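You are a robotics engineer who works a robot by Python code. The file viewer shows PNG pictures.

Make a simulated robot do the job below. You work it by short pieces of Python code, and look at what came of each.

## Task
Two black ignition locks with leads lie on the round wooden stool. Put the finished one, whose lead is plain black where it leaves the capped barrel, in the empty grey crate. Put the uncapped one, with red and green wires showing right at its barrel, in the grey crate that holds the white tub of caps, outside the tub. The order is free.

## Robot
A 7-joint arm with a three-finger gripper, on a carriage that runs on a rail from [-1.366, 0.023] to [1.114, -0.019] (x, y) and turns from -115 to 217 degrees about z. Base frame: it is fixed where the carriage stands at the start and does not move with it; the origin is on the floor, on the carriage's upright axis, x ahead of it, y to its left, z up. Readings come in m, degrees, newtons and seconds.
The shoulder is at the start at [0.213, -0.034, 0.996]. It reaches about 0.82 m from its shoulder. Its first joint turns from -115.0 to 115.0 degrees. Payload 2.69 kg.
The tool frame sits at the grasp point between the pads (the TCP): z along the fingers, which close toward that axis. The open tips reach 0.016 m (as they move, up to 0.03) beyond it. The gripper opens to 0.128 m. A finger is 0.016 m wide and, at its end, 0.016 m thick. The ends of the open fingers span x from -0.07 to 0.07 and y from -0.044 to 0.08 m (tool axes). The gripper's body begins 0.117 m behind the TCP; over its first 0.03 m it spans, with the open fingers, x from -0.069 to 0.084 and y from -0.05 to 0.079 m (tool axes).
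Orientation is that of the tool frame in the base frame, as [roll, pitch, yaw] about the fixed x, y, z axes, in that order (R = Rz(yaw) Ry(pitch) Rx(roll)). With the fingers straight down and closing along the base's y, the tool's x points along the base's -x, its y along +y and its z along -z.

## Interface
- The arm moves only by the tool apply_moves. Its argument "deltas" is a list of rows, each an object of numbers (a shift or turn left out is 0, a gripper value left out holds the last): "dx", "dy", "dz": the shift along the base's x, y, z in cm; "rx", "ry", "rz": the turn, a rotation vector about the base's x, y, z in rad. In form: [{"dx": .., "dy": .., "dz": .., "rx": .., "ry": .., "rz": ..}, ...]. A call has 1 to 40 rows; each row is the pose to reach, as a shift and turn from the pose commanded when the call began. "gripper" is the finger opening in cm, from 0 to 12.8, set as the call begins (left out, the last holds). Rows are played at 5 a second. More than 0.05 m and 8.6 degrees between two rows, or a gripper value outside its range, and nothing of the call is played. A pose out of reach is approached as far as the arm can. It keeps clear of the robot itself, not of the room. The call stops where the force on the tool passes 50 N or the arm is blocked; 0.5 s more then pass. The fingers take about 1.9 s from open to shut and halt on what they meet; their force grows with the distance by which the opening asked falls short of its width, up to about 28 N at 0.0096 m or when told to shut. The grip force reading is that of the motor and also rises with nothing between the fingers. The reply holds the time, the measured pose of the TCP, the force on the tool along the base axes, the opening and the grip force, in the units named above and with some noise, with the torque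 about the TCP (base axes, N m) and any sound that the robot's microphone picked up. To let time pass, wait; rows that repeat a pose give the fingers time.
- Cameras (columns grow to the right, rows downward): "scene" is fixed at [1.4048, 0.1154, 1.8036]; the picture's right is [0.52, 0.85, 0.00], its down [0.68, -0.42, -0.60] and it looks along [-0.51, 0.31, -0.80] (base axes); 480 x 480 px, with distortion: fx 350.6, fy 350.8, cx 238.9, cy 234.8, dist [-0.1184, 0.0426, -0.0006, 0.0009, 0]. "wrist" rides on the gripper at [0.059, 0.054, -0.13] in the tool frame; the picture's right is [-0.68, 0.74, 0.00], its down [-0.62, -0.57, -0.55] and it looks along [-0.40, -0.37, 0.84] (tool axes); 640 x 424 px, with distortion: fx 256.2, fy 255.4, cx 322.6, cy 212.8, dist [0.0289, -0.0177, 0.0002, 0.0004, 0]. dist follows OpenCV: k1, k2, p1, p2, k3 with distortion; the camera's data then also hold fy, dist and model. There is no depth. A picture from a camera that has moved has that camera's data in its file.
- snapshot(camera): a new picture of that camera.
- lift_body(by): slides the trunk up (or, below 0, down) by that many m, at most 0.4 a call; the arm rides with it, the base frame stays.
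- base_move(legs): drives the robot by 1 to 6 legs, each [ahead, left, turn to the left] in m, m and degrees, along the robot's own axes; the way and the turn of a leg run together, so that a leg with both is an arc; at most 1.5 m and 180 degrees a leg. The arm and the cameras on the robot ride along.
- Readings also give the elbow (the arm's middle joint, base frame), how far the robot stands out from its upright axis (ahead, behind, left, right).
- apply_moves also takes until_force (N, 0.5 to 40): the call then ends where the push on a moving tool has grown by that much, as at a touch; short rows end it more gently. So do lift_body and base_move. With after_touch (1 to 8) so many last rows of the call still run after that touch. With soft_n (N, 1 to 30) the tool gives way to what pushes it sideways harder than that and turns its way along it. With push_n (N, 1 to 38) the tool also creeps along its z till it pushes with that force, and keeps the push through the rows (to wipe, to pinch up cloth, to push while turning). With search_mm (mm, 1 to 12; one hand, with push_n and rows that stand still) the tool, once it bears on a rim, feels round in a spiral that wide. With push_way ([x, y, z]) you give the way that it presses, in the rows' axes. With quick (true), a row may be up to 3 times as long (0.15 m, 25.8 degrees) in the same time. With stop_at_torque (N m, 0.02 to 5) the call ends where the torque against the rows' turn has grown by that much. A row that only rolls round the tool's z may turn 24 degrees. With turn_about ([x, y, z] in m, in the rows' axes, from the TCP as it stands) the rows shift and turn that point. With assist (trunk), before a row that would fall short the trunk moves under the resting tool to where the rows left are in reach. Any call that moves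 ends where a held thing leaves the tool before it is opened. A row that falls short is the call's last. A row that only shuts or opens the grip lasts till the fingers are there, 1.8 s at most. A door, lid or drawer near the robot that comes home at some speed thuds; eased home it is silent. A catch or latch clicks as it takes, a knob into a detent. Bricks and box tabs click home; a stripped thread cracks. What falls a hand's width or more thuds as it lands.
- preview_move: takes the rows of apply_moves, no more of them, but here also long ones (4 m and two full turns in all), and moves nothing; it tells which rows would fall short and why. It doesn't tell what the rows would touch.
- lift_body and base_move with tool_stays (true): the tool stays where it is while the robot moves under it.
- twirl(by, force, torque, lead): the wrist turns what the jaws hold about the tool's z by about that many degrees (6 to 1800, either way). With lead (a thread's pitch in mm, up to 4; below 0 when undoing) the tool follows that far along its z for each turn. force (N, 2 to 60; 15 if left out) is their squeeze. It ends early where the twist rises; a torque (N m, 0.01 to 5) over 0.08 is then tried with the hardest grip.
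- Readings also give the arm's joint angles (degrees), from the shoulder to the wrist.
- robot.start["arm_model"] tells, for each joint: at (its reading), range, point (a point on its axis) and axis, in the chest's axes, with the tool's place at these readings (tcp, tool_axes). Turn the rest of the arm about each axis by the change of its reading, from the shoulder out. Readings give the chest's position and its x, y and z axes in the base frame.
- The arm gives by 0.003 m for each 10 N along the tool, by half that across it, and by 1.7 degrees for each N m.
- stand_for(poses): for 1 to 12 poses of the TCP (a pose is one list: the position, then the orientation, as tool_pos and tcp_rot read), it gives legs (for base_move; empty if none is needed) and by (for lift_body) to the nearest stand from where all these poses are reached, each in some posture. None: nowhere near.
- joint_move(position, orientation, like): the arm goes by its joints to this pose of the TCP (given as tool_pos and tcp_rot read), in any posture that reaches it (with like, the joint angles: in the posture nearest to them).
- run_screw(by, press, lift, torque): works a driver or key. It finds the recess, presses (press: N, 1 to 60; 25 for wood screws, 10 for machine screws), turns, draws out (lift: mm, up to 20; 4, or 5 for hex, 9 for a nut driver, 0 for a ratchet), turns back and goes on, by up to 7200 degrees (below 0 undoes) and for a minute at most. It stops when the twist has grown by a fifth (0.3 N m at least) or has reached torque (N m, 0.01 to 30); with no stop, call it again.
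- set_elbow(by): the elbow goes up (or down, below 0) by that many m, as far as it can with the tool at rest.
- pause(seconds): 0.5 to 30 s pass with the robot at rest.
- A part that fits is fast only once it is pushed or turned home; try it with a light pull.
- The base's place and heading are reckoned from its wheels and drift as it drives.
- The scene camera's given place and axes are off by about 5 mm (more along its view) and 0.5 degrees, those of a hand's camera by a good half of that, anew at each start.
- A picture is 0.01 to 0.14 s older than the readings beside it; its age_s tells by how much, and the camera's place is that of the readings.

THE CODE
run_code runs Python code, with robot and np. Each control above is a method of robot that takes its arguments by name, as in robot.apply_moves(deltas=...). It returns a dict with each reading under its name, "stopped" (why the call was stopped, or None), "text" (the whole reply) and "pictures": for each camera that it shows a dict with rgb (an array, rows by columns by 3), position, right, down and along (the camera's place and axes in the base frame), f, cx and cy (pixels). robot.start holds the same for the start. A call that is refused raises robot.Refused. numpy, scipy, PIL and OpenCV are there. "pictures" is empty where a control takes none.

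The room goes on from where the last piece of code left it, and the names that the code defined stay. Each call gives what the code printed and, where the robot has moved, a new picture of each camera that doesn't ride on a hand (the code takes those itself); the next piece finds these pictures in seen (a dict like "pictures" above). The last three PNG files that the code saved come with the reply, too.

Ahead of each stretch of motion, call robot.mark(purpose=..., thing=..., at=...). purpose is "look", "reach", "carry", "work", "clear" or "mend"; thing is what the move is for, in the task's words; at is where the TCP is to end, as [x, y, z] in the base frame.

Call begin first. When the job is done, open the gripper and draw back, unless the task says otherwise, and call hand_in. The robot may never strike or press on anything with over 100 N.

Request:
begin()

```text
The code runs in /workdir/runs/start0.
t: 0.0
tool_pos: [0.4331, 0.1719, 0.8395]
tcp_rot: [179.9, 0.1, -180.0]
force: [0.4, -0.6, 0.4]
torque: [-0.01, 0.01, -0.03]
grip_width: 0.1278
grip_force: 0.1
joint angles: [12.5, -55.8, 18.7, 121.5, -12.1, 46.3, 31.1]
elbow: [0.3053, 0.0514, 1.2758]
trunk travel left (down, up): [-0.633, 0.357]
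robot x, y, heading: [-0.0002, 0.0012, -0.0]
stands out: [1.326, 1.578, 0.261, 0.219]
chest position: [-0.0003, -0.0002, 1.0153]
chest axes: [[1.0, 0.0, 0.0], [0.0, 1.0, 0.0], [0.0, 0.0, 1.0]]
at 0 s; pictures: scene
```

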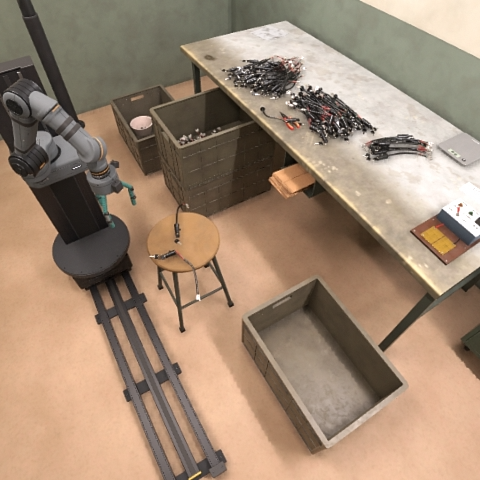

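```python
from PIL import Image
import cv2
s=robot.start
for k,v in s.items():
    if k not in('pictures',): print(k,':',v)
print(s['pictures'].keys())
for k,p in s['pictures'].items():
    print(k,{a:b for a,b in p.items() if a!='rgb'})
sc=s['pictures']['scene']
im=Image.fromarray(sc['rgb'])
im.resize((1440,1440),Image.LANCZOS).save('scene.png')
im.crop((130,190,250,320)).resize((1080,1170),Image.LANCZOS).save('stool.png')
w=robot.snapshot(camera='wrist')
print(w.keys())
wp=w['pictures']['wrist']
print({a:b for a,b in wp.items() if a!='rgb'})
Image.fromarray(wp['rgb']).resize((1280,848),Image.LANCZOS).save('wrist.png')
```

```text
stopped : None
text : t: 0.0
tool_pos: [0.4331, 0.1719, 0.8395]
tcp_rot: [179.9, 0.1, -180.0]
force: [0.4, -0.6, 0.4]
torque: [-0.01, 0.01, -0.03]
grip_width: 0.1278
grip_force: 0.1
joint angles: [12.5, -55.8, 18.7, 121.5, -12.1, 46.3, 31.1]
elbow: [0.3053, 0.0514, 1.2758]
trunk travel left (down, up): [-0.633, 0.357]
robot x, y, heading: [-0.0002, 0.0012, -0.0]
stands out: [1.326, 1.578, 0.261, 0.219]
chest position: [-0.0003, -0.0002, 1.0153]
chest axes: [[1.0, 0.0, 0.0], [0.0, 1.0, 0.0], [0.0, 0.0, 1.0]]
t : 0.0
tool_pos : [0.4331, 0.1719, 0.8395]
tcp_rot : [179.9, 0.1, -180.0]
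force : [0.4, -0.6, 0.4]
torque : [-0.01, 0.01, -0.03]
grip_width : 0.1278
grip_force : 0.1
joint angles : [12.5, -55.8, 18.7, 121.5, -12.1, 46.3, 31.1]
elbow : [0.3053, 0.0514, 1.2758]
trunk travel left (down, up) : [-0.633, 0.357]
robot x, y, heading : [-0.0002, 0.0012, -0.0]
stands out : [1.326, 1.578, 0.261, 0.219]
chest position : [-0.0003, -0.0002, 1.0153]
chest axes : [[1.0, 0.0, 0.0], [0.0, 1.0, 0.0], [0.0, 0.0, 1.0]]
arm_model : {'at': [12.54, -55.76, 18.67, 121.49, -12.07, 46.33, 31.13], 'range': [[-112.0, 112.0], [-135.0, 135.0], [-18.0, 155.0], [2.0, 147.0], [-164.0, 164.0], [-164.0, 164.0], [-172.0, 172.0]], 'point': [[0.06, 0.0, -0.1], [0.2133, -0.0341, -0.02], [0.2133, -0.0341, 0.0], [0.3045, 0.0517, 0.2609], [0.359, 0.1029, 0.2261], [0.4329, 0.1724, 0.1044], [0.4329, 0.1724, 0.0344]], 'axis': [[0.0, 0.0, -1.0], [0.0, 0.0, -1.0], [-0.6849, 0.7287, 0.0], [-0.6849, 0.7287, 0.0], [0.4668, 0.4387, -0.7679], [-0.4478, 0.7413, -0.5], [-0.0001, 0.0002, -1.0]], 'slides': [False, False, False, False, False, False, False], 'tcp': [0.4329, 0.1724, -0.1756], 'tool_axes': [[-1.0, 0.0, 0.0001], [0.0, 1.0, 0.0002], [-0.0001, 0.0002, -1.0]]}
dict_keys(['scene', 'wrist'])
scene {'position': array([1.4048, 0.1154, 1.8036]), 'right': array([0.5224, 0.8527, 0.    ]), 'down': array([ 0.6812, -0.4174, -0.6014]), 'along': array([-0.5128,  0.3142, -0.7989]), 'f': 350.6, 'cx': 238.9, 'cy': 234.8, 'fy': 350.8, 'dist': array([-0.1184,  0.0426, -0.0006,  0.0009,  0.    ]), 'model': 'radial', 'age_s': 0.089}
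wrist {'position': array([0.3726, 0.2266, 0.9713]), 'right': array([ 0.6764,  0.7366, -0.0008]), 'down': array([ 0.6166, -0.5655,  0.5478]), 'along': array([ 0.4031, -0.371 , -0.8366]), 'f': 256.2, 'cx': 322.6, 'cy': 212.8, 'fy': 255.4, 'dist': array([ 0.0289, -0.0177,  0.0002,  0.0004,  0.    ]), 'model': 'radial', 'age_s': 0.101}
dict_keys(['stopped', 'text', 'taken', 'pictures'])
{'position': array([0.3726, 0.2266, 0.9713]), 'right': array([ 0.6764,  0.7366, -0.0008]), 'down': array([ 0.6166, -0.5655,  0.5478]), 'along': array([ 0.4031, -0.371 , -0.8366]), 'f': 256.2, 'cx': 322.6, 'cy': 212.8, 'fy': 255.4, 'dist': array([ 0.0289, -0.0177,  0.0002,  0.0004,  0.    ]), 'model': 'radial', 'age_s': 0.101}
at 0 s; pictures: scene.png, stool.png, wrist.png
```

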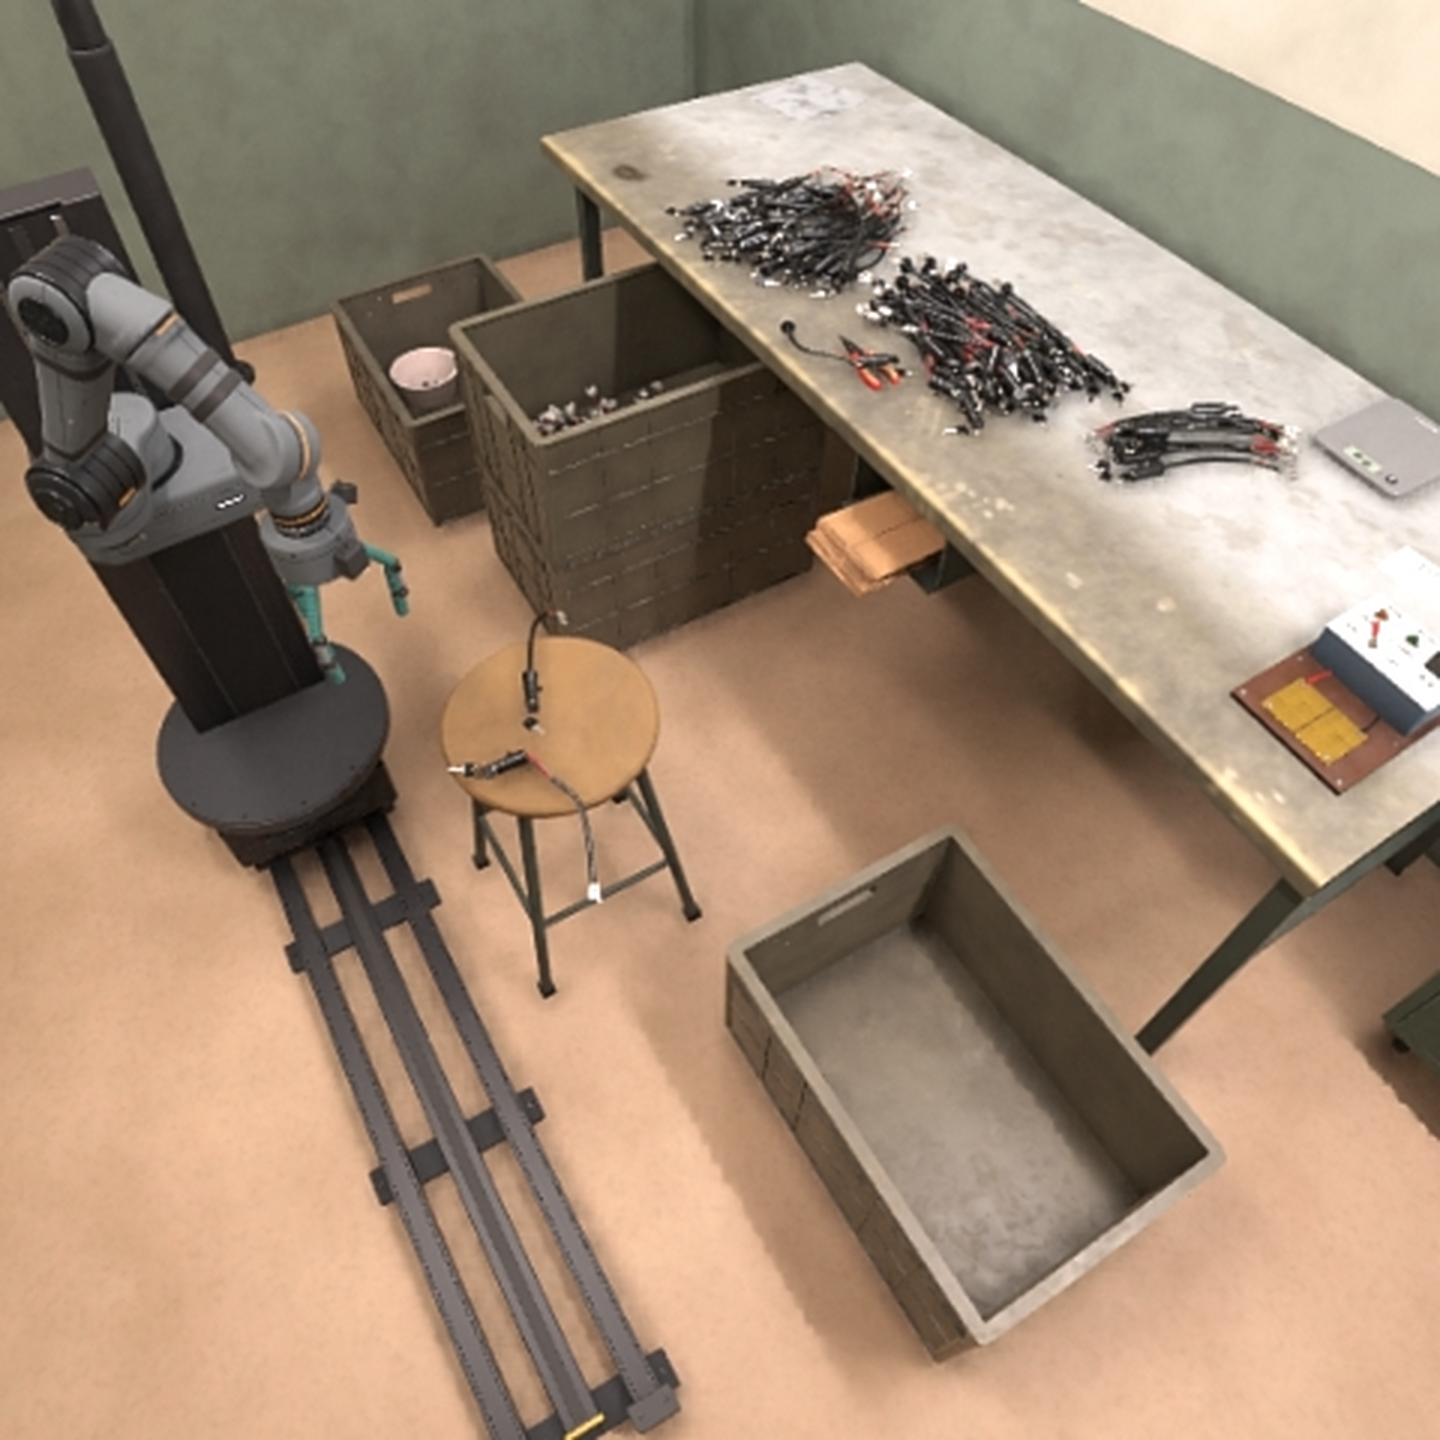

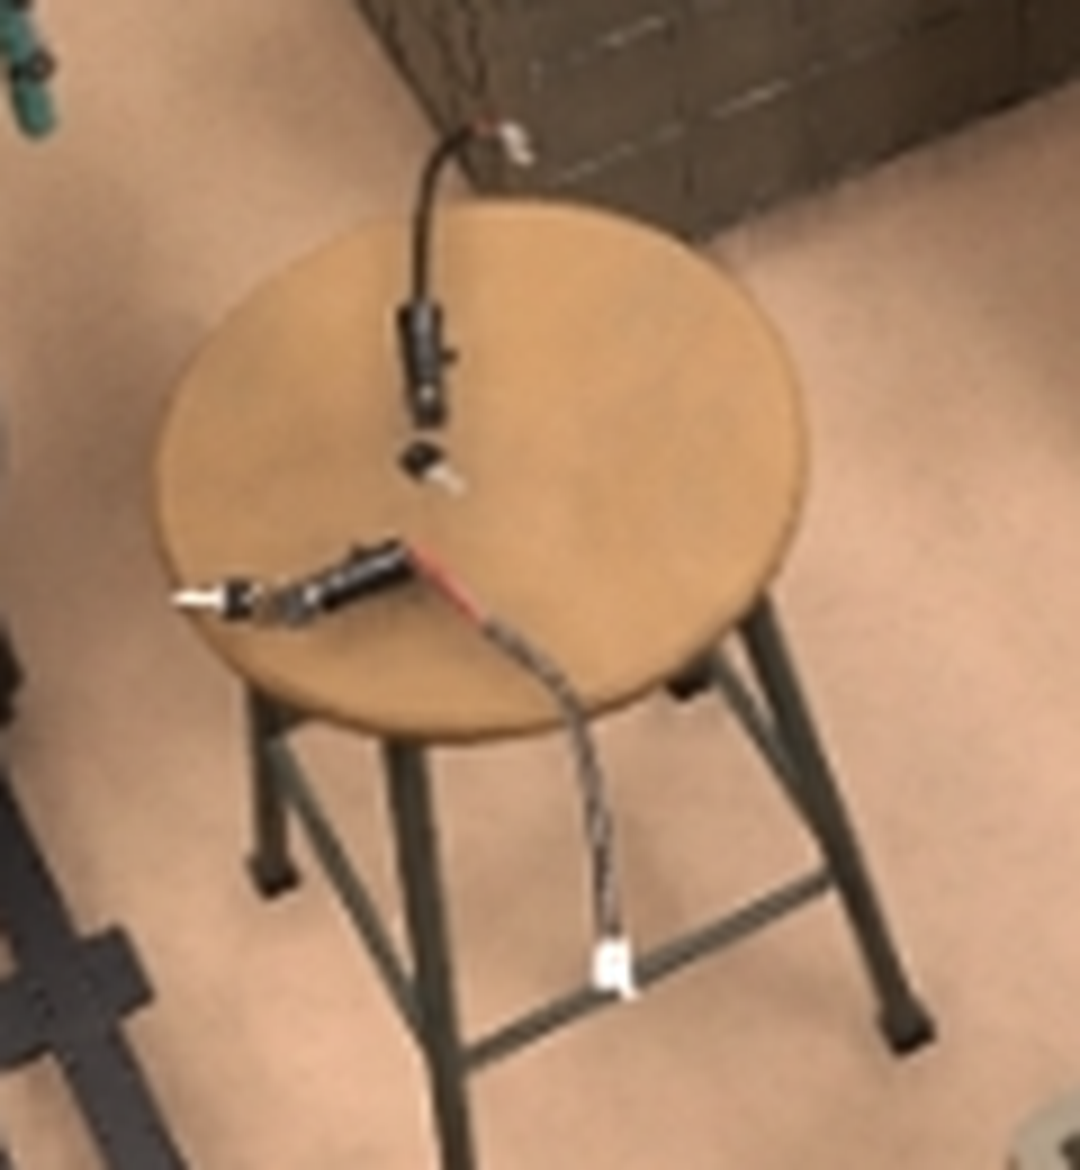

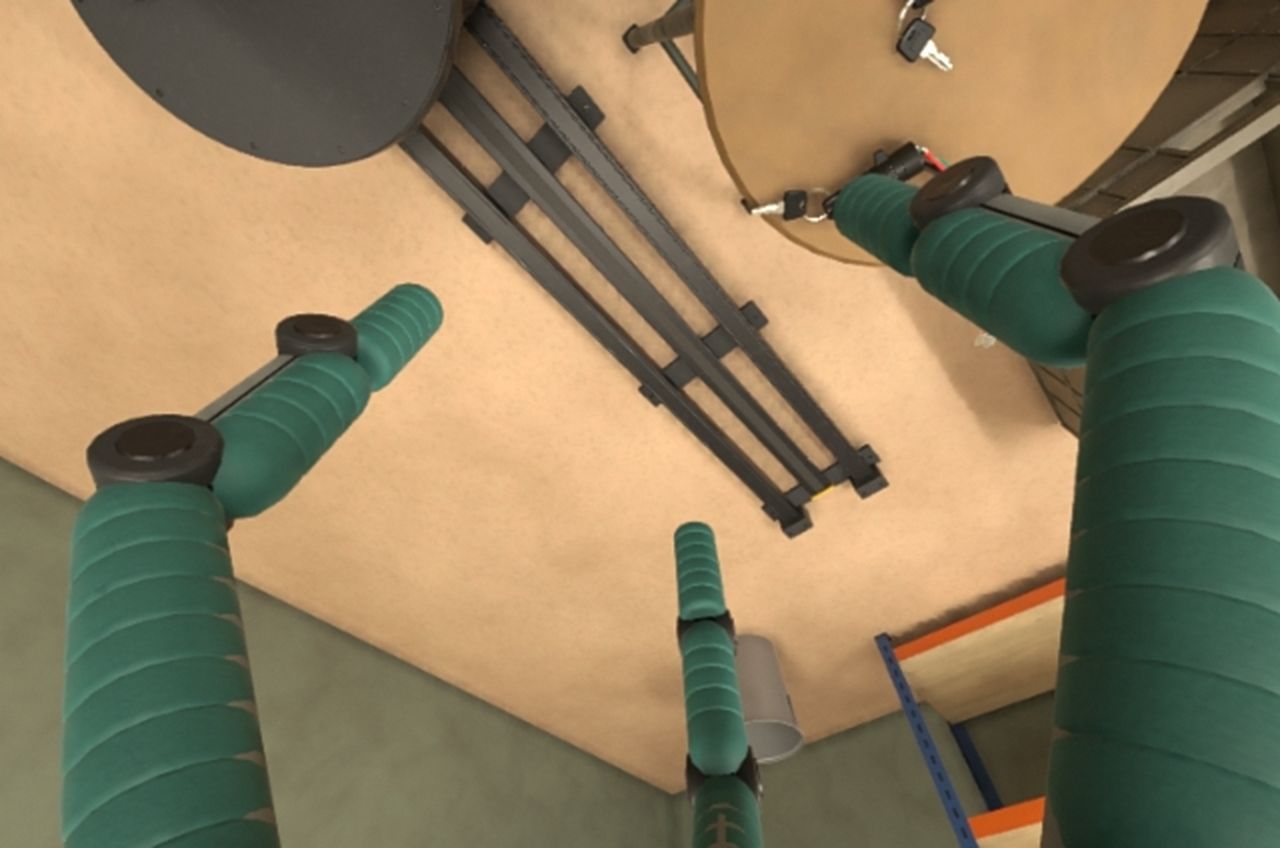

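```python
from scipy.spatial.transform import Rotation as Rot
def K(p): return np.array([[p['f'],0,p['cx']],[0,p.get('fy',p['f']),p['cy']],[0,0,1.]])
def Rc(p): return np.array([p['right'],p['down'],p['along']]).T
def ray(p,u,v):
    n=cv2.undistortPointsIter(np.array([[[u,v]]],float),K(p),np.array(p['dist']),None,None,(3,100,1e-9))[0,0]
    d=Rc(p)@np.array([n[0],n[1],1]); return np.array(p['position']),d/np.linalg.norm(d)
def onz(p,u,v,z):
    o,d=ray(p,u,v); return o+d*(z-o[2])/d[2]
def proj(p,X):
    X=np.atleast_2d(X).astype(float)
    Xc=(X-p['position'])@Rc(p)
    return cv2.projectPoints(Xc,np.zeros(3),np.zeros(3),K(p),np.array(p['dist']))[0][:,0]
def tri(*obs):
    A=np.zeros((3,3));b=np.zeros(3);rs=[]
    for p,u,v in obs:
        o,d=ray(p,u,v);M=np.eye(3)-np.outer(d,d);A+=M;b+=M@o;rs.append((o,M))
    X=np.linalg.solve(A,b)
    return X,[round(float(np.linalg.norm(M@(X-o))),4) for o,M in rs]
np.set_printoptions(precision=4,suppress=True)
S=lambda x,y:(130+(x+.5)/9-.5,190+(y+.5)/9-.5)
W=lambda x,y:((x+.5)/2-.5,(y+.5)/2-.5)
F=lambda x,y:((x+.5)/3-.5,(y+.5)/3-.5)
wp0=wp
print(tri((sc,*S(175,598)),(wp,*W(752,212))))
print(tri((sc,*S(465,490)),(wp,*W(952,69))))
print(tri((sc,*S(422,459)),(wp,*W(915,40))))
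print(tri((sc,*S(238,600)),(wp,*W(795,204))))
print(tri((sc,*S(412,552)),(wp,*W(922,153))))
print('foot',tri((sc,*S(272,880)),(wp,*W(632,40))))
print('rail end',tri((sc,*F(585,1427)),(wp,*W(822,493))))
for n,q in dict(f1=(481,862),f2=(546,990),f3=(692,913)).items(): print(n,onz(sc,*F(*q),0))
print('empty crate floor', onz(sc,*F(938,1360),0), onz(sc,*F(728,1025),0))
for z in (.25,.3,.32,.35):
    print(z,[onz(sc,*F(*q),z) for q in [(727,948),(953,822),(1226,1158),(982,1345)]])
print('tub crate floor',onz(sc,*F(437,526),0))
for z in (.25,.3,.32,.35):
    print(z,[onz(sc,*F(*q),z) for q in [(331,302),(482,252),(411,427)]])
print('big crate',onz(sc,*F(497,555),0),onz(sc,*F(815,570),0))
for z in (.55,.6,.65):
    print(z,[onz(sc,*F(*q),z) for q in [(449,327),(538,447)]])
im.crop((100,70,200,190)).resize((1000,1200),Image.LANCZOS).save('tub.png')
```

```text
(array([0.4878, 0.2259, 0.5396]), [0.0075, 0.0075])
(array([0.5047, 0.3754, 0.5467]), [0.0095, 0.0095])
(array([0.4742, 0.3659, 0.5433]), [0.0093, 0.0093])
(array([0.5054, 0.2527, 0.5412]), [0.0085, 0.0085])
(array([0.5333, 0.335 , 0.5577]), [0.0091, 0.0091])
foot (array([ 0.31  ,  0.243 , -0.0395]), [0.01, 0.01])
rail end (array([ 1.2761, -0.0251,  0.0039]), [0.0085, 0.0085])
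f1 [0.3316 0.2326 0.    ]
f2 [0.6325 0.2256 0.    ]
f3 [0.6375 0.5289 0.    ]
empty crate floor [1.4753 0.4615 0.    ] [0.8576 0.4718 0.    ]
0.25 [array([0.8252, 0.4877, 0.25  ]), array([0.8324, 0.94  , 0.25  ]), array([1.4894, 0.9246, 0.25  ]), array([1.4828, 0.4732, 0.25  ])]
0.3 [array([0.8439, 0.4757, 0.3   ]), array([0.8508, 0.9135, 0.3   ]), array([1.4867, 0.8985, 0.3   ]), array([1.4803, 0.4617, 0.3   ])]
0.32 [array([0.8513, 0.4709, 0.32  ]), array([0.8581, 0.9029, 0.32  ]), array([1.4856, 0.8881, 0.32  ]), array([1.4793, 0.4571, 0.32  ])]
0.35 [array([0.8625, 0.4637, 0.35  ]), array([0.8692, 0.8869, 0.35  ]), array([1.484 , 0.8725, 0.35  ]), array([1.4777, 0.4501, 0.35  ])]
tub crate floor [-0.5967  0.5196 -0.    ]
0.25 [array([-1.3125,  0.5456,  0.25  ]), array([-1.3206,  0.9971,  0.25  ]), array([-0.6722,  0.538 ,  0.25  ])]
0.3 [array([-1.2251,  0.5317,  0.3   ]), array([-1.2329,  0.9687,  0.3   ]), array([-0.6053,  0.5244,  0.3   ])]
0.32 [array([-1.1901,  0.5262,  0.32  ]), array([-1.1978,  0.9574,  0.32  ]), array([-0.5786,  0.519 ,  0.32  ])]
0.35 [array([-1.1376,  0.5179,  0.35  ]), array([-1.1452,  0.9404,  0.35  ]), array([-0.5385,  0.5108,  0.35  ])]
big crate [-0.4218  0.6064  0.    ] [0.024  1.2333 0.    ]
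0.55 [array([-0.5476,  0.6463,  0.55  ]), array([-0.0848,  0.6372,  0.55  ])]
0.6 [array([-0.4697,  0.6251,  0.6   ]), array([-0.0254,  0.6164,  0.6   ])]
0.65 [array([-0.3918,  0.6039,  0.65  ]), array([0.034 , 0.5956, 0.65  ])]
at 0 s; pictures: tub.png
```

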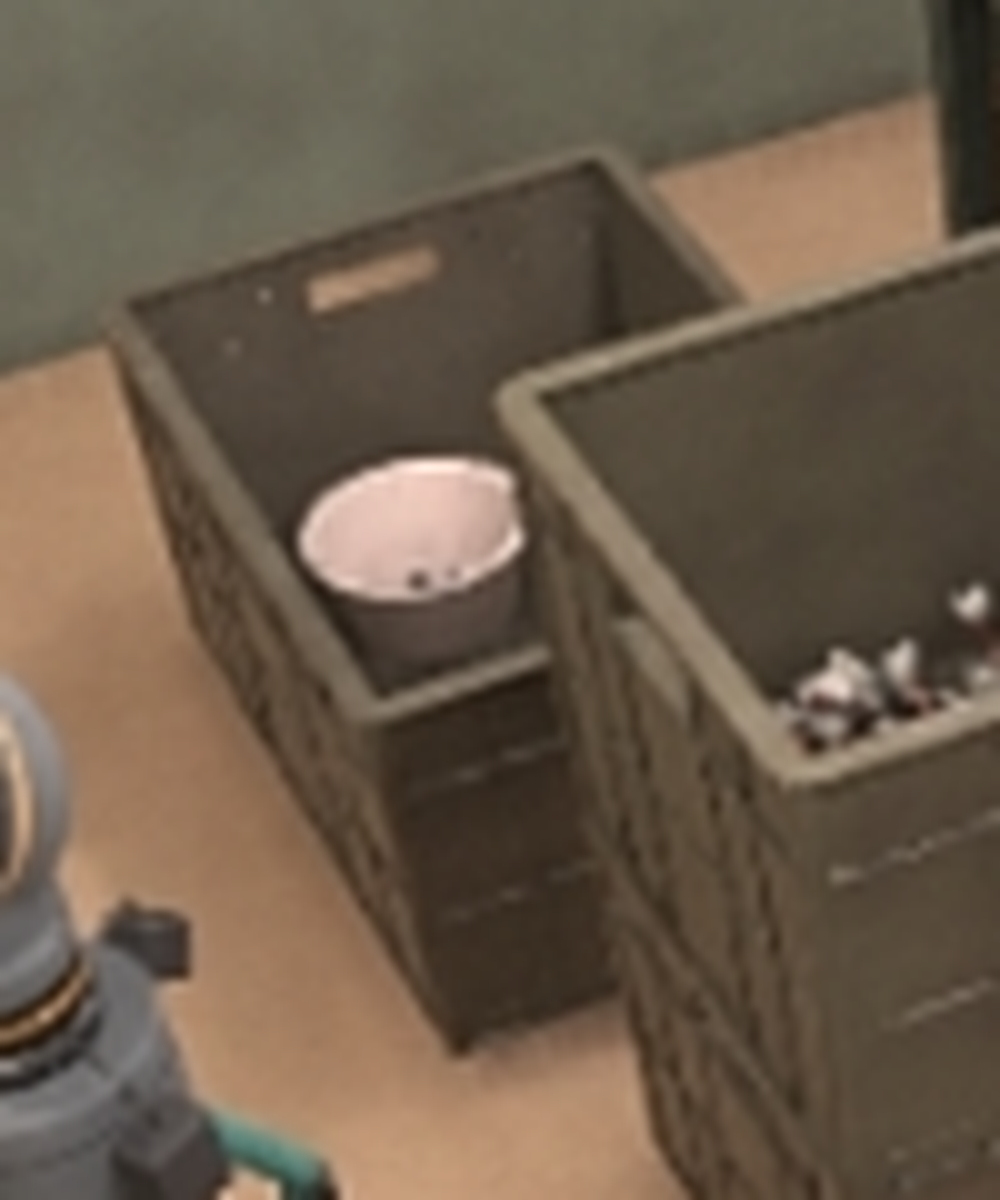

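```python
z=0.552
print('fin barrel',onz(sc,*S(420,303),z),onz(sc,*S(428,395),z),onz(sc,*S(430,425),z))
print('unc barrel',onz(sc,*S(412,553),z),onz(sc,*S(315,598),z),onz(sc,*S(275,610),z))
rim=[(155,490),(250,290),(520,198),(700,250),(808,440),(760,590),(450,735),(250,680)]
P=np.array([onz(sc,*S(*q),0.54) for q in rim]);
def circ(P):
    A=np.c_[2*P[:,:2],np.ones(len(P))];b=(P[:,:2]**2).sum(1);x=np.linalg.lstsq(A,b,rcond=None)[0];return x[:2],np.sqrt(x[2]+x[0]**2+x[1]**2)
print('stool',circ(P))
P=np.array([onz(wp,*W(*q),0.54) for q in [(703,20),(712,110),(760,205),(850,260),(1080,190),(1160,95),(1205,10)]]);print('stool w',circ(P))
for z in (.2,.25,.28,.3):
    P=np.array([onz(wp,*W(*q),z) for q in [(75,5),(150,100),(310,165),(400,132),(450,50)]]);
    Q=np.array([onz(sc,*F(*q),z) for q in [(157,750),(200,815),(280,822),(360,780),(388,710),(350,652)]]);
    print('disc',z,circ(P),circ(Q))
T=lambda x,y:(100+(x+.5)/10-.5,70+(y+.5)/10-.5)
for z in (.1,.13,.16,.2):
    P=np.array([onz(sc,*T(*q),z) for q in [(300,545),(340,480),(440,458),(510,480),(522,540),(400,600),(330,585)]]);print('tub',z,circ(P))
print('table leg',onz(sc,*F(1142,1052),0.0))
for z in (.75,.8,.85): print('table',z,onz(sc,*F(541,140),z),onz(sc,*F(1310,893),z))
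print(robot.stand_for(poses=[[0.40,0.40,0.56,180,0,150],[0.40,0.40,0.80,180,0,150]]))
print(robot.stand_for(poses=[[1.15,0.64,0.05,180,0,180],[1.15,0.64,0.5,180,0,180]]))
print(robot.stand_for(poses=[[1.15,0.64,0.05,180,0,180]]))
print(robot.stand_for(poses=[[-0.75,0.68,0.05,180,0,-90]]))
```

```text
fin barrel [0.3939 0.3964 0.552 ] [0.4497 0.3745 0.552 ] [0.4672 0.3673 0.552 ]
unc barrel [0.5323 0.3266 0.552 ] [0.5317 0.2754 0.552 ] [0.528  0.2561 0.552 ]
stool (array([0.4854, 0.3845]), np.float64(0.16487103408606282))
stool w (array([0.4786, 0.4051]), np.float64(0.16544381546957504))
disc 0.2 (array([-0.0398, -0.0028]), np.float64(0.23628160723280847)) (array([-0.0238, -0.0085]), np.float64(0.22136389642921794))
disc 0.25 (array([-0.013 ,  0.0121]), np.float64(0.22096450576562265)) (array([ 0.0207, -0.0046]), np.float64(0.21446180437293139))
disc 0.28 (array([0.003, 0.021]), np.float64(0.21177424488531102)) (array([ 0.0475, -0.0023]), np.float64(0.2103205491391597))
disc 0.3 (array([0.0137, 0.027 ]), np.float64(0.2056474042984368)) (array([ 0.0653, -0.0007]), np.float64(0.2075597123166451))
tub 0.1 (array([-1.1018,  0.7023]), np.float64(0.09720741004023534))
tub 0.13 (array([-1.0577,  0.6919]), np.float64(0.09549561014517963))
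tub 0.16 (array([-1.0135,  0.6816]), np.float64(0.09378381025013659))
tub 0.2 (array([-0.9547,  0.6678]), np.float64(0.09150141039006195))
table leg [1.2895 1.0626 0.    ]
table 0.75 [-0.8263  1.0182  0.75  ] [1.3111 0.9665 0.75  ]
table 0.8 [-0.7204  0.9754  0.8   ] [1.3156 0.9261 0.8   ]
table 0.85 [-0.6145  0.9325  0.85  ] [1.32   0.8857 0.85  ]
{'stopped': None, 'text': 'legs: [[0.0163, -0.0003, 0.0], [0.0, 0.0, 15.0]]\nby: 0.0', 'legs': [[0.0163, -0.0003, 0.0], [0.0, 0.0, 15.0]], 'by': 0.0, 'pictures': {}}
{'stopped': None, 'text': 'legs: None\nby: None', 'legs': None, 'by': None, 'pictures': {}}
{'stopped': None, 'text': 'legs: [[1.066, -0.0178, 0.0], [0.0, 0.0, 90.0]]\nby: -0.6', 'legs': [[1.066, -0.0178, 0.0], [0.0, 0.0, 90.0]], 'by': -0.6, 'pictures': {}}
{'stopped': None, 'text': 'legs: [[-0.756, 0.0126, 0.0], [0.0, 0.0, 90.0]]\nby: -0.6', 'legs': [[-0.756, 0.0126, 0.0], [0.0, 0.0, 90.0]], 'by': -0.6, 'pictures': {}}
at 0 s; pictures: scene
```

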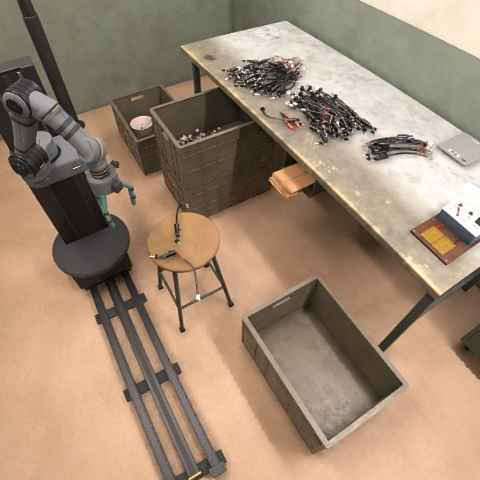

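```python
from scipy.optimize import least_squares
AM=s['arm_model']
def fk(q,chest=(0,0,1.0153),head=0):
    R=np.eye(3);t=np.zeros(3);pts=[]
    for i in range(7):
        p=np.array(AM['point'][i]);a=np.array(AM['axis'][i]);a=a/np.linalg.norm(a)
        pts.append(R@p+t)
        Ri=Rot.from_rotvec(a*np.radians(q[i]-AM['at'][i])).as_matrix()
        t=R@(p-Ri@p)+t;R=R@Ri
    pts.append(R@np.array(AM['tcp'])+t)
    H=Rot.from_euler('z',head,degrees=True).as_matrix()
    return np.array(pts)@H.T+np.array(chest),H@R@np.array(AM['tool_axes']).T
lo,hi=np.array(AM['range']).T
def RR(e): return Rot.from_euler('xyz',e,degrees=True)
def ik(pos,e,q0,chest=(0,0,1.0153),head=0):
    Rt=RR(e).as_matrix();q0=np.array(q0,float)
    def f(q):
        P,R=fk(q,chest,head)
        return np.r_[(P[-1]-pos)*100,Rot.from_matrix(R@Rt.T).as_rotvec()*30,(q-q0)*0.002]
    r=least_squares(f,np.clip(q0,lo+.1,hi-.1),bounds=(lo,hi))
    return r.x.round(1),round(float(np.linalg.norm(r.fun[:6])),2)
q0=s['joint angles']
print(fk(q0)[0])
for ch in (1.0153,0.9,0.8):
  for yaw in (158.5,-21.5):
    for z in (.72,.565):
        q,e=ik([0.416,0.40,z],[180,0,yaw],q0,(0,0,ch)); print(ch,yaw,z,q,e)
for head in (60,75,90):
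  for yaw in (158,200,250):
    for ch,z in ((.42,.045),(.8,.75)):
        q,e=ik([1.13,0.64,z],[180,0,yaw],q0,(1.0,-0.017,ch),head); print(head,yaw,z,q,e,fk(q,(1.0,-0.017,ch),head)[0][[2,3,5]].round(2).tolist())
```

```text
[[ 0.06    0.      0.9153]
 [ 0.2133 -0.034   0.9953]
 [ 0.2133 -0.034   1.0153]
 [ 0.3045  0.052   1.2761]
 [ 0.3589  0.1033  1.2413]
 [ 0.4327  0.1728  1.1195]
 [ 0.4327  0.1728  1.0495]
 [ 0.4327  0.1727  0.8395]]
1.0153 158.5 0.72 [-13.  -47.9  52.1  90.6 -11.3  43.4  71.1] 0.0
1.0153 158.5 0.565 [-14.3 -46.2  77.4  78.6  -7.1  27.7  75. ] 0.0
1.0153 -21.5 0.72 [  -9.9  -51.8   53.1   88.2  -11.7   45.  -108.6] 0.0
1.0153 -21.5 0.565 [ -11.8  -49.4   78.    76.6   -7.5   29.4 -104.8] 0.0
0.9 158.5 0.72 [-15.6 -44.6  37.4  88.2 -17.3  63.8  64.4] 0.0
0.9 158.5 0.565 [-12.7 -48.3  58.1  89.1  -9.8  38.   72.7] 0.0
0.9 -21.5 0.72 [ -11.8  -49.4   38.8   85.4  -17.8   65.4 -115.1] 0.0
0.9 -21.5 0.565 [  -9.8  -51.9   58.9   86.9  -10.2   39.7 -107. ] 0.0
0.8 158.5 0.72 [-19.8 -39.2  29.3  77.4 -25.5  87.2  55. ] 0.0
0.8 158.5 0.565 [-14.1 -46.4  43.8  90.6 -14.   53.1  68.1] 0.0
0.8 -21.5 0.72 [ -16.2  -43.8   30.8   74.8  -26.    88.6 -124.5] 0.0
0.8 -21.5 0.565 [ -10.6  -50.9   45.    88.   -14.6   54.8 -111.6] 0.0
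60 158 0.045 [ -2.7 -23.9  72.2  65.8 -12.8  49.   95.7] 0.0 [[1.1, 0.17, 0.42], [1.12, 0.46, 0.47], [1.13, 0.64, 0.32]]
60 158 0.75 [-12.  -11.5  45.3  40.3 -38.6 115.8  67. ] 0.01 [[1.08, 0.18, 0.8], [1.1, 0.41, 0.98], [1.13, 0.64, 1.03]]
60 200 0.045 [ -1.3 -25.6  72.5  65.  -13.   49.5  54. ] 0.0 [[1.11, 0.17, 0.42], [1.12, 0.46, 0.47], [1.13, 0.64, 0.32]]
60 200 0.75 [-11.6 -12.1  45.4  40.1 -38.7 115.9  25. ] 0.01 [[1.08, 0.18, 0.8], [1.1, 0.41, 0.98], [1.13, 0.64, 1.03]]
60 250 0.045 [ -0.1 -27.3  72.8  64.2 -13.2  50.1   4.2] 0.0 [[1.11, 0.17, 0.42], [1.12, 0.46, 0.47], [1.13, 0.64, 0.32]]
60 250 0.75 [-11.2 -12.6  45.5  40.  -38.7 116.1 -24.9] 0.01 [[1.08, 0.18, 0.8], [1.11, 0.41, 0.98], [1.13, 0.64, 1.03]]
75 158 0.045 [ 11.1 -20.5  71.   68.8 -12.2  46.8  94.1] 0.0 [[1.08, 0.18, 0.42], [1.11, 0.46, 0.48], [1.13, 0.64, 0.32]]
75 158 0.75 [  3.9 -10.8  43.7  43.4 -37.4 113.5  66.6] 0.01 [[1.07, 0.19, 0.8], [1.1, 0.41, 0.98], [1.13, 0.64, 1.03]]
75 200 0.045 [ 12.8 -22.7  71.3  68.  -12.4  47.4  52.5] 0.0 [[1.09, 0.18, 0.42], [1.11, 0.46, 0.48], [1.13, 0.64, 0.33]]
75 200 0.75 [  4.5 -11.7  43.8  43.2 -37.5 113.7  24.7] 0.01 [[1.07, 0.19, 0.8], [1.1, 0.41, 0.98], [1.13, 0.64, 1.03]]
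75 250 0.045 [ 14.5 -24.9  71.7  67.1 -12.6  48.    2.8] 0.0 [[1.09, 0.18, 0.42], [1.12, 0.46, 0.48], [1.13, 0.64, 0.32]]
75 250 0.75 [  5.1 -12.5  44.   43.  -37.6 113.9 -25.2] 0.01 [[1.07, 0.19, 0.8], [1.1, 0.41, 0.98], [1.13, 0.64, 1.03]]
90 158 0.045 [ 24.2 -16.   70.7  69.6 -12.   46.2  91.7] 0.0 [[1.06, 0.19, 0.42], [1.1, 0.47, 0.48], [1.13, 0.64, 0.32]]
90 158 0.75 [ 18.7  -8.6  43.8  43.2 -37.5 113.7  64.4] 0.01 [[1.05, 0.19, 0.8], [1.09, 0.41, 0.98], [1.13, 0.64, 1.03]]
90 200 0.045 [ 26.2 -18.7  71.   68.9 -12.2  46.7  50.2] 0.0 [[1.07, 0.18, 0.42], [1.11, 0.46, 0.48], [1.13, 0.64, 0.32]]
90 200 0.75 [ 19.4  -9.6  44.   42.9 -37.6 113.9  22.6] 0.01 [[1.05, 0.19, 0.8], [1.09, 0.41, 0.98], [1.13, 0.64, 1.03]]
90 250 0.045 [ 28.2 -21.3  71.3  68.  -12.4  47.4   0.7] 0.0 [[1.07, 0.18, 0.42], [1.11, 0.46, 0.48], [1.13, 0.64, 0.33]]
90 250 0.75 [ 20.1 -10.6  44.1  42.7 -37.7 114.1 -27.2] 0.01 [[1.05, 0.19, 0.8], [1.09, 0.41, 0.98], [1.13, 0.64, 1.03]]
at 0 s; pictures: none, as the robot has not moved
```

```python
from scipy.special import comb
last=s
def brief(r):
    print({k:r[k] for k in r if k not in('text','pictures','arm_model','chest axes')})
def rows_to(pts,e=None,step=0.04,rstep=6.5,nmin=3,start=None):
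    st=start or last
    p0=np.array(st['tool_pos']);R0=RR(st['tcp_rot'])
    C=np.vstack([p0,np.atleast_2d(pts)]);n=len(C)-1
    u=np.linspace(0,1,400)[:,None]
    B=sum(comb(n,i)*u**i*(1-u)**(n-i)*C[i] for i in range(n+1))
    L=np.r_[0,np.cumsum(np.linalg.norm(np.diff(B,axis=0),axis=1))]
    rv=np.zeros(3) if e is None else ((e if isinstance(e,Rot) else RR(e))*R0.inv()).as_rotvec()
    N=int(max(nmin,np.ceil(1.5*L[-1]/step),np.ceil(1.5*np.degrees(np.linalg.norm(rv))/rstep)))
    rows=[]
    for k in range(1,N+1):
        t=k/N;a=3*t*t-2*t**3
        p=np.array([np.interp(a*L[-1],L,B[:,j]) for j in range(3)]);d=(p-p0)*100;r=rv*a
        rows.append(dict(dx=float(d[0]),dy=float(d[1]),dz=float(d[2]),rx=float(r[0]),ry=float(r[1]),rz=float(r[2])))
    return rows
def go(pts,e=None,step=0.04,rstep=6.5,nmin=3,**kw):
    global last
    last=robot.apply_moves(deltas=rows_to(pts,e,step,rstep,nmin),**kw);brief(last);return last
def wrist(name='wrist.png'):
    p=robot.snapshot(camera='wrist')['pictures']['wrist']
    Image.fromarray(p['rgb']).resize((1280,848),Image.LANCZOS).save(name);return p
def crop(p,box,k,name):
    Image.fromarray(p['rgb']).crop(box).resize(((box[2]-box[0])*k,(box[3]-box[1])*k),Image.LANCZOS).save(name)
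    return lambda x,y:(box[0]+(x+.5)/k-.5,box[1]+(y+.5)/k-.5)
path=[[0.418,0.39,0.80],[0.414,0.397,0.665]]
print(robot.preview_move(deltas=rows_to(path,[180,0,158.5]))['text'])
robot.mark(purpose='reach',thing='finished ignition lock',at=[0.414,0.397,0.57])
go(path,[180,0,158.5],gripper=8.0)
w1=wrist()
```

```text
every row is in reach
{'stopped': None, 't': 2.8, 'tool_pos': [0.4121, 0.3986, 0.6676], 'tcp_rot': [180.0, -0.3, 158.4], 'force': [-0.8, 0.3, -0.3], 'torque': [0.03, -0.01, 0.02], 'grip_width': 0.0795, 'grip_force': 0.0, 'joint angles': [-13.8, -47.0, 59.7, 90.2, -8.6, 35.0, 73.2], 'elbow': [0.3416, 0.2696, 1.1324], "joints allow a turn about the tool's z of": [100.0, -240.0], 'trunk travel left (down, up)': [-0.633, 0.357], 'robot x, y, heading': [-0.0002, 0.0012, -0.0], 'stands out': [1.326, 1.578, 0.495, 0.219], 'chest position': [-0.0003, -0.0003, 1.0153]}
at 3 s; pictures: scene, wrist.png
```

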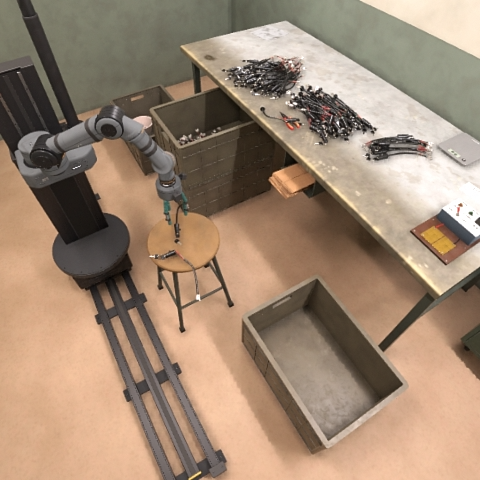

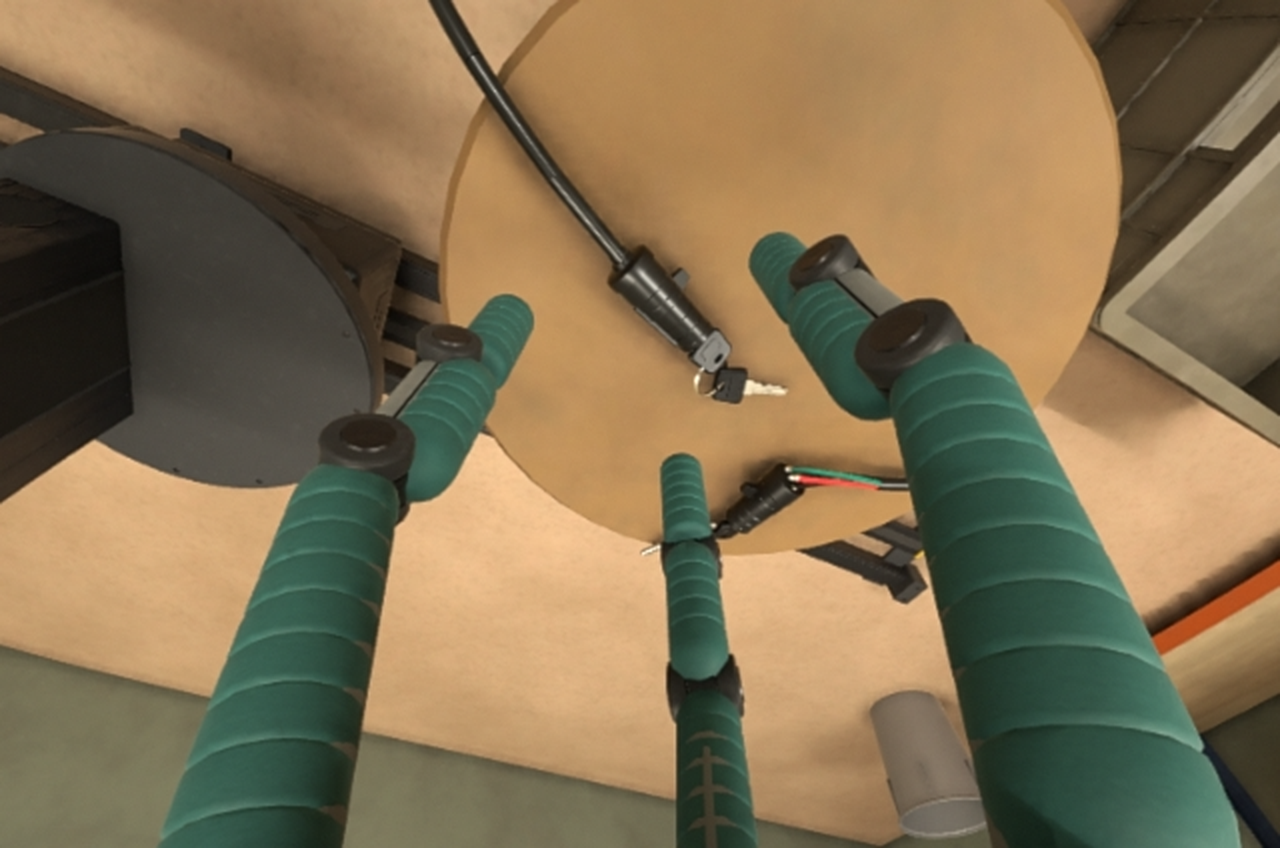

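```python
print({a:b for a,b in w1.items() if a!='rgb'})
C1=crop(w1,(285,105,415,215),9,'c1.png')
C2=crop(w1,(310,215,460,290),8,'c2.png')
print('key tip fin',tri((wp0,*W(952,69)),(w1,*W(788,391))))
print('key head fin',tri((wp0,*W(915,40)),(w1,*W(730,385))))
print('key tip unc',tri((wp0,*W(752,212)),(w1,*W(641,552))))
for z in (.53,.54,.55,.56):
    P=np.array([onz(w1,*W(*q),z) for q in [(556,3),(470,125),(440,250),(460,380),(560,503),(750,554),(1050,395),(1105,280),(1120,170),(1095,55),(1062,3)]]);
    Q=np.array([onz(wp0,*W(*q),z) for q in [(695,20),(703,110),(745,195),(850,263),(1085,208),(1160,100),(1207,10)]])
    print(z,circ(P),circ(Q))
# finger tips in tool frame
def tips(p,st,px):
    R=RR(st['tcp_rot']).as_matrix();t=np.array(st['tool_pos'])
    for q,a in zip(px,(-30,90,210)):
        o,d=ray(p,*W(*q));o=R.T@(o-t);d=R.T@d
        n=np.array([-np.sin(np.radians(a)),np.cos(np.radians(a)),0])
        X=o-d*(o@n)/(d@n);print(a,X,np.hypot(*X[:2]),[ (o+d*(z-o[2])/d[2]) for z in (0.008,0.016)])
tips(wp0,s,[(414,311),(862,205),(694,540)])
tips(w1,last,[(508,319),(779,262),(681,472)])
```

```text
{'position': array([0.3775, 0.4696, 0.797 ]), 'right': array([ 0.8996,  0.4367, -0.0021]), 'down': array([ 0.3668, -0.7531,  0.5461]), 'along': array([ 0.2369, -0.492 , -0.8377]), 'f': 256.2, 'cx': 322.6, 'cy': 212.8, 'fy': 255.4, 'dist': array([ 0.0289, -0.0177,  0.0002,  0.0004,  0.    ]), 'model': 'radial', 'age_s': 0.09}
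key tip fin (array([0.5022, 0.382 , 0.5573]), [0.0014, 0.0014])
key head fin (array([0.4722, 0.3715, 0.5568]), [0.002, 0.002])
key tip unc (array([0.4864, 0.2335, 0.5531]), [0.0016, 0.0016])
0.53 (array([0.4854, 0.3958]), np.float64(0.17559239569699622)) (array([0.4851, 0.4067]), np.float64(0.17293352430034825))
0.54 (array([0.4814, 0.3986]), np.float64(0.1690159014761354)) (array([0.4825, 0.4026]), np.float64(0.16901479499374536))
0.55 (array([0.4773, 0.4014]), np.float64(0.1624394072552744)) (array([0.48  , 0.3986]), np.float64(0.1650960656871449))
0.56 (array([0.4733, 0.4041]), np.float64(0.15586291303441266)) (array([0.4774, 0.3945]), np.float64(0.1611773363805416))
-30 [ 0.0669 -0.0386  0.0235] 0.07725655900440118 [array([ 0.0662, -0.0293,  0.008 ]), array([ 0.0666, -0.0341,  0.016 ])]
90 [0.     0.0805 0.0224] 0.08053172866743408 [array([0.0056, 0.0781, 0.008 ]), array([0.0025, 0.0795, 0.016 ])]
210 [-0.0898 -0.0519  0.0463] 0.10373348837856407 [array([-0.0576, -0.0289,  0.008 ]), array([-0.0643, -0.0337,  0.016 ])]
-30 [ 0.0424 -0.0245  0.0353] 0.04894581779332127 [array([ 0.0451, -0.0116,  0.008 ]), array([ 0.0443, -0.0153,  0.016 ])]
90 [0.     0.0535 0.0262] 0.053495405659212694 [array([0.0069, 0.0535, 0.008 ]), array([0.0039, 0.0535, 0.016 ])]
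210 [-0.0674 -0.0389  0.0666] 0.07781386777913392 [array([-0.0295, -0.0113,  0.008 ]), array([-0.0347, -0.0151,  0.016 ])]
at 3 s; pictures: c1.png, c2.png
```

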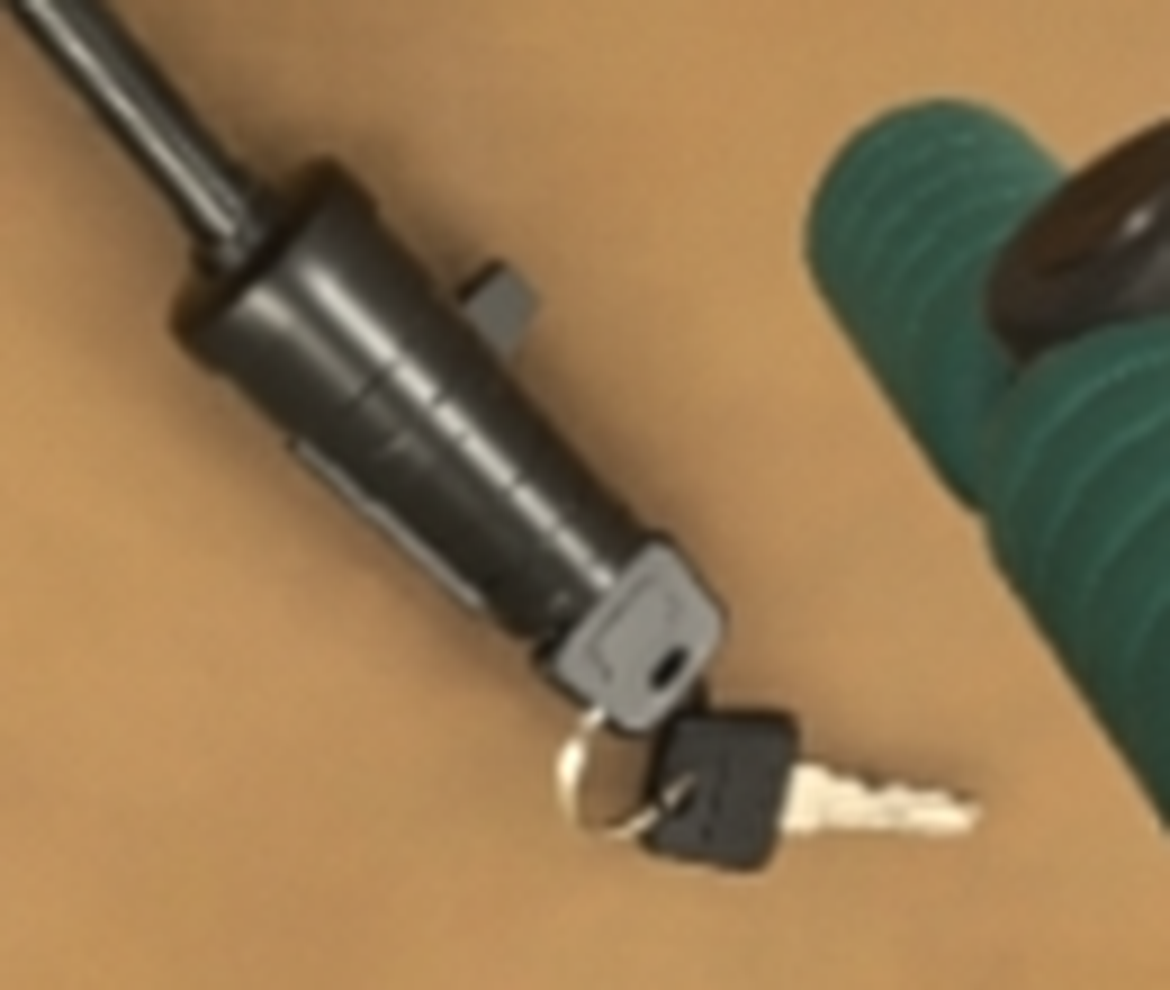

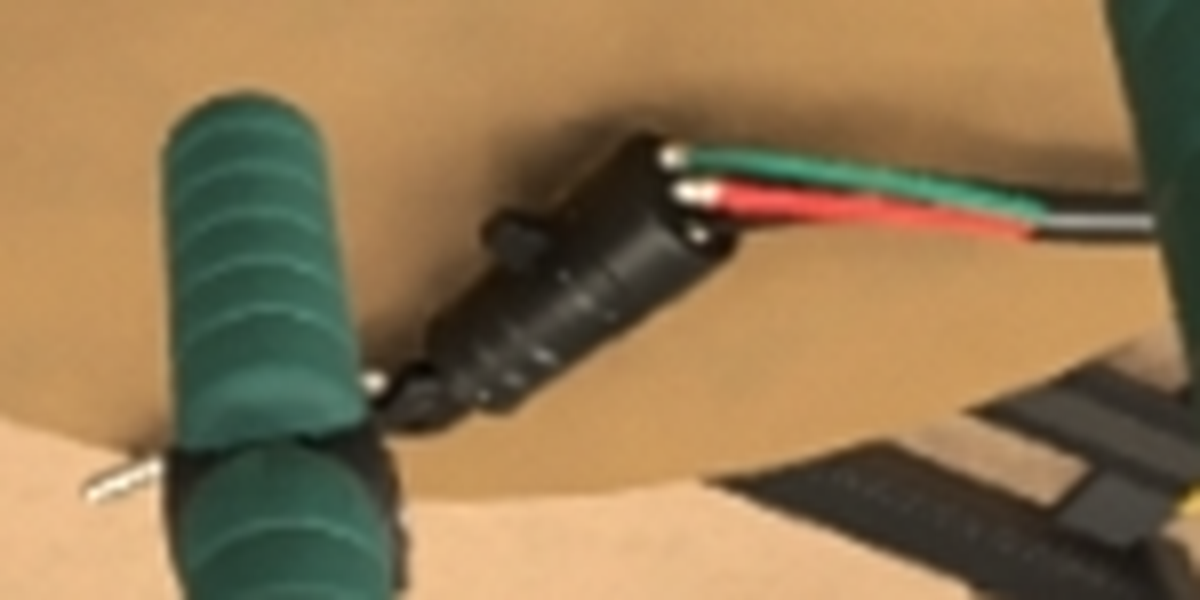

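```python
zb=0.563
pts=dict(capL=(178,325),capR=(335,160),endL=(520,638),endR=(640,525),nub1=(497,262),nub2=(538,300),nub3=(508,352),nub4=(462,305),rib1=(290,440),rib2=(480,610),key=(640,640),lead=(230,240))
R=RR(last['tcp_rot']).as_matrix();t=np.array(last['tool_pos'])
for k,q in pts.items():
    X=onz(w1,*C1(*q),zb);print(k,X,R.T@(X-t))
def mask(p):
    h=cv2.cvtColor(cv2.resize(p['rgb'],None,fx=4,fy=4,interpolation=cv2.INTER_CUBIC),cv2.COLOR_RGB2LAB)
    return h[...,1].astype(float)-128
def fit_tip(p,c,dirv,rad):
    a=mask(p);c=np.array(W(*c));out=[]
    a0=np.arctan2(dirv[1],dirv[0])
    from scipy.ndimage import map_coordinates
    g=p['rgb'][...,0].astype(float)
    for th in a0+np.radians(np.linspace(-80,80,25)):
        rr=np.linspace(0.4*rad,1.6*rad,120);u=c[0]+rr*np.cos(th);v=c[1]+rr*np.sin(th)
        val=map_coordinates(g,[v,u],order=1)
        if val[-10:].mean()-val[:10].mean()<60: continue
        i=np.argmax(val>(val[-10:].mean()+val[:10].mean())/2);out.append((u[i],v[i]))
    D=np.array([ray(p,*q)[1] for q in out])
    n=np.linalg.lstsq(D,np.ones(len(D)),rcond=None)[0];ca=1/np.linalg.norm(n);n*=ca
    return n,np.sqrt(1-ca*ca),len(out)
for p,st,L in ((wp0,s,[((414,311),(1,-1),14),((862,205),(-1,-.6),15),((694,540),(0,-1),10)]),(w1,last,[((508,319),(.5,-1),13),((779,262),(-.7,-1),15),((681,472),(0,-1),10)])):
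    R=RR(st['tcp_rot']).as_matrix();o=np.array([0.059,0.054,-0.13])
    D=[]
    for c,dv,rad in L:
        n,sa,k=fit_tip(p,c,dv,rad);d=R.T@n;D.append(d/d[2]);print(k,o+d*0.008/sa)
    D=np.array(D);r1=np.linalg.norm(D-D.mean(0),axis=1);h=(st['grip_width']/2+.008)/r1.mean()
    print('centroid',o+h*D.mean(0),r1*h)
```

```text
capL [0.3939 0.3962 0.563 ] [ 0.0155 -0.0089  0.1047]
capR [0.4012 0.4179 0.563 ] [0.0167 0.014  0.1047]
endL [0.4419 0.3808 0.563 ] [-0.0348 -0.0056  0.1044]
endR [0.4472 0.3981 0.563 ] [-0.0334  0.0124  0.1044]
nub1 [0.4202 0.4161 0.563 ] [-0.0016  0.0193  0.1046]
nub2 [0.4257 0.4146 0.563 ] [-0.0074  0.0199  0.1046]
nub3 [0.4255 0.4085 0.563 ] [-0.0094  0.0142  0.1046]
nub4 [0.419  0.4107 0.563 ] [-0.0025  0.0138  0.1046]
rib1 [0.4094 0.3902 0.563 ] [-0.0011 -0.0088  0.1046]
rib2 [0.4364 0.3818 0.563 ] [-0.0293 -0.0067  0.1044]
key [0.4539 0.3864 0.563 ] [-0.0439  0.004   0.1044]
lead [0.3951 0.4064 0.563 ] [0.0181 0.001  0.1047]
25 [ 0.0651 -0.0308  0.0095]
19 [-0.0039  0.0802  0.0356]
25 [-0.0575 -0.0291  0.0072]
centroid [0.0036 0.0047 0.0101] [0.0713 0.0715 0.0729]
25 [ 0.0434 -0.019   0.0237]
25 [0.0013 0.0538 0.0241]
25 [-0.0393 -0.018   0.0214]
centroid [0.0023 0.0061 0.021 ] [0.0477 0.0477 0.0478]
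at 3 s; pictures: none, as the robot has not moved
```

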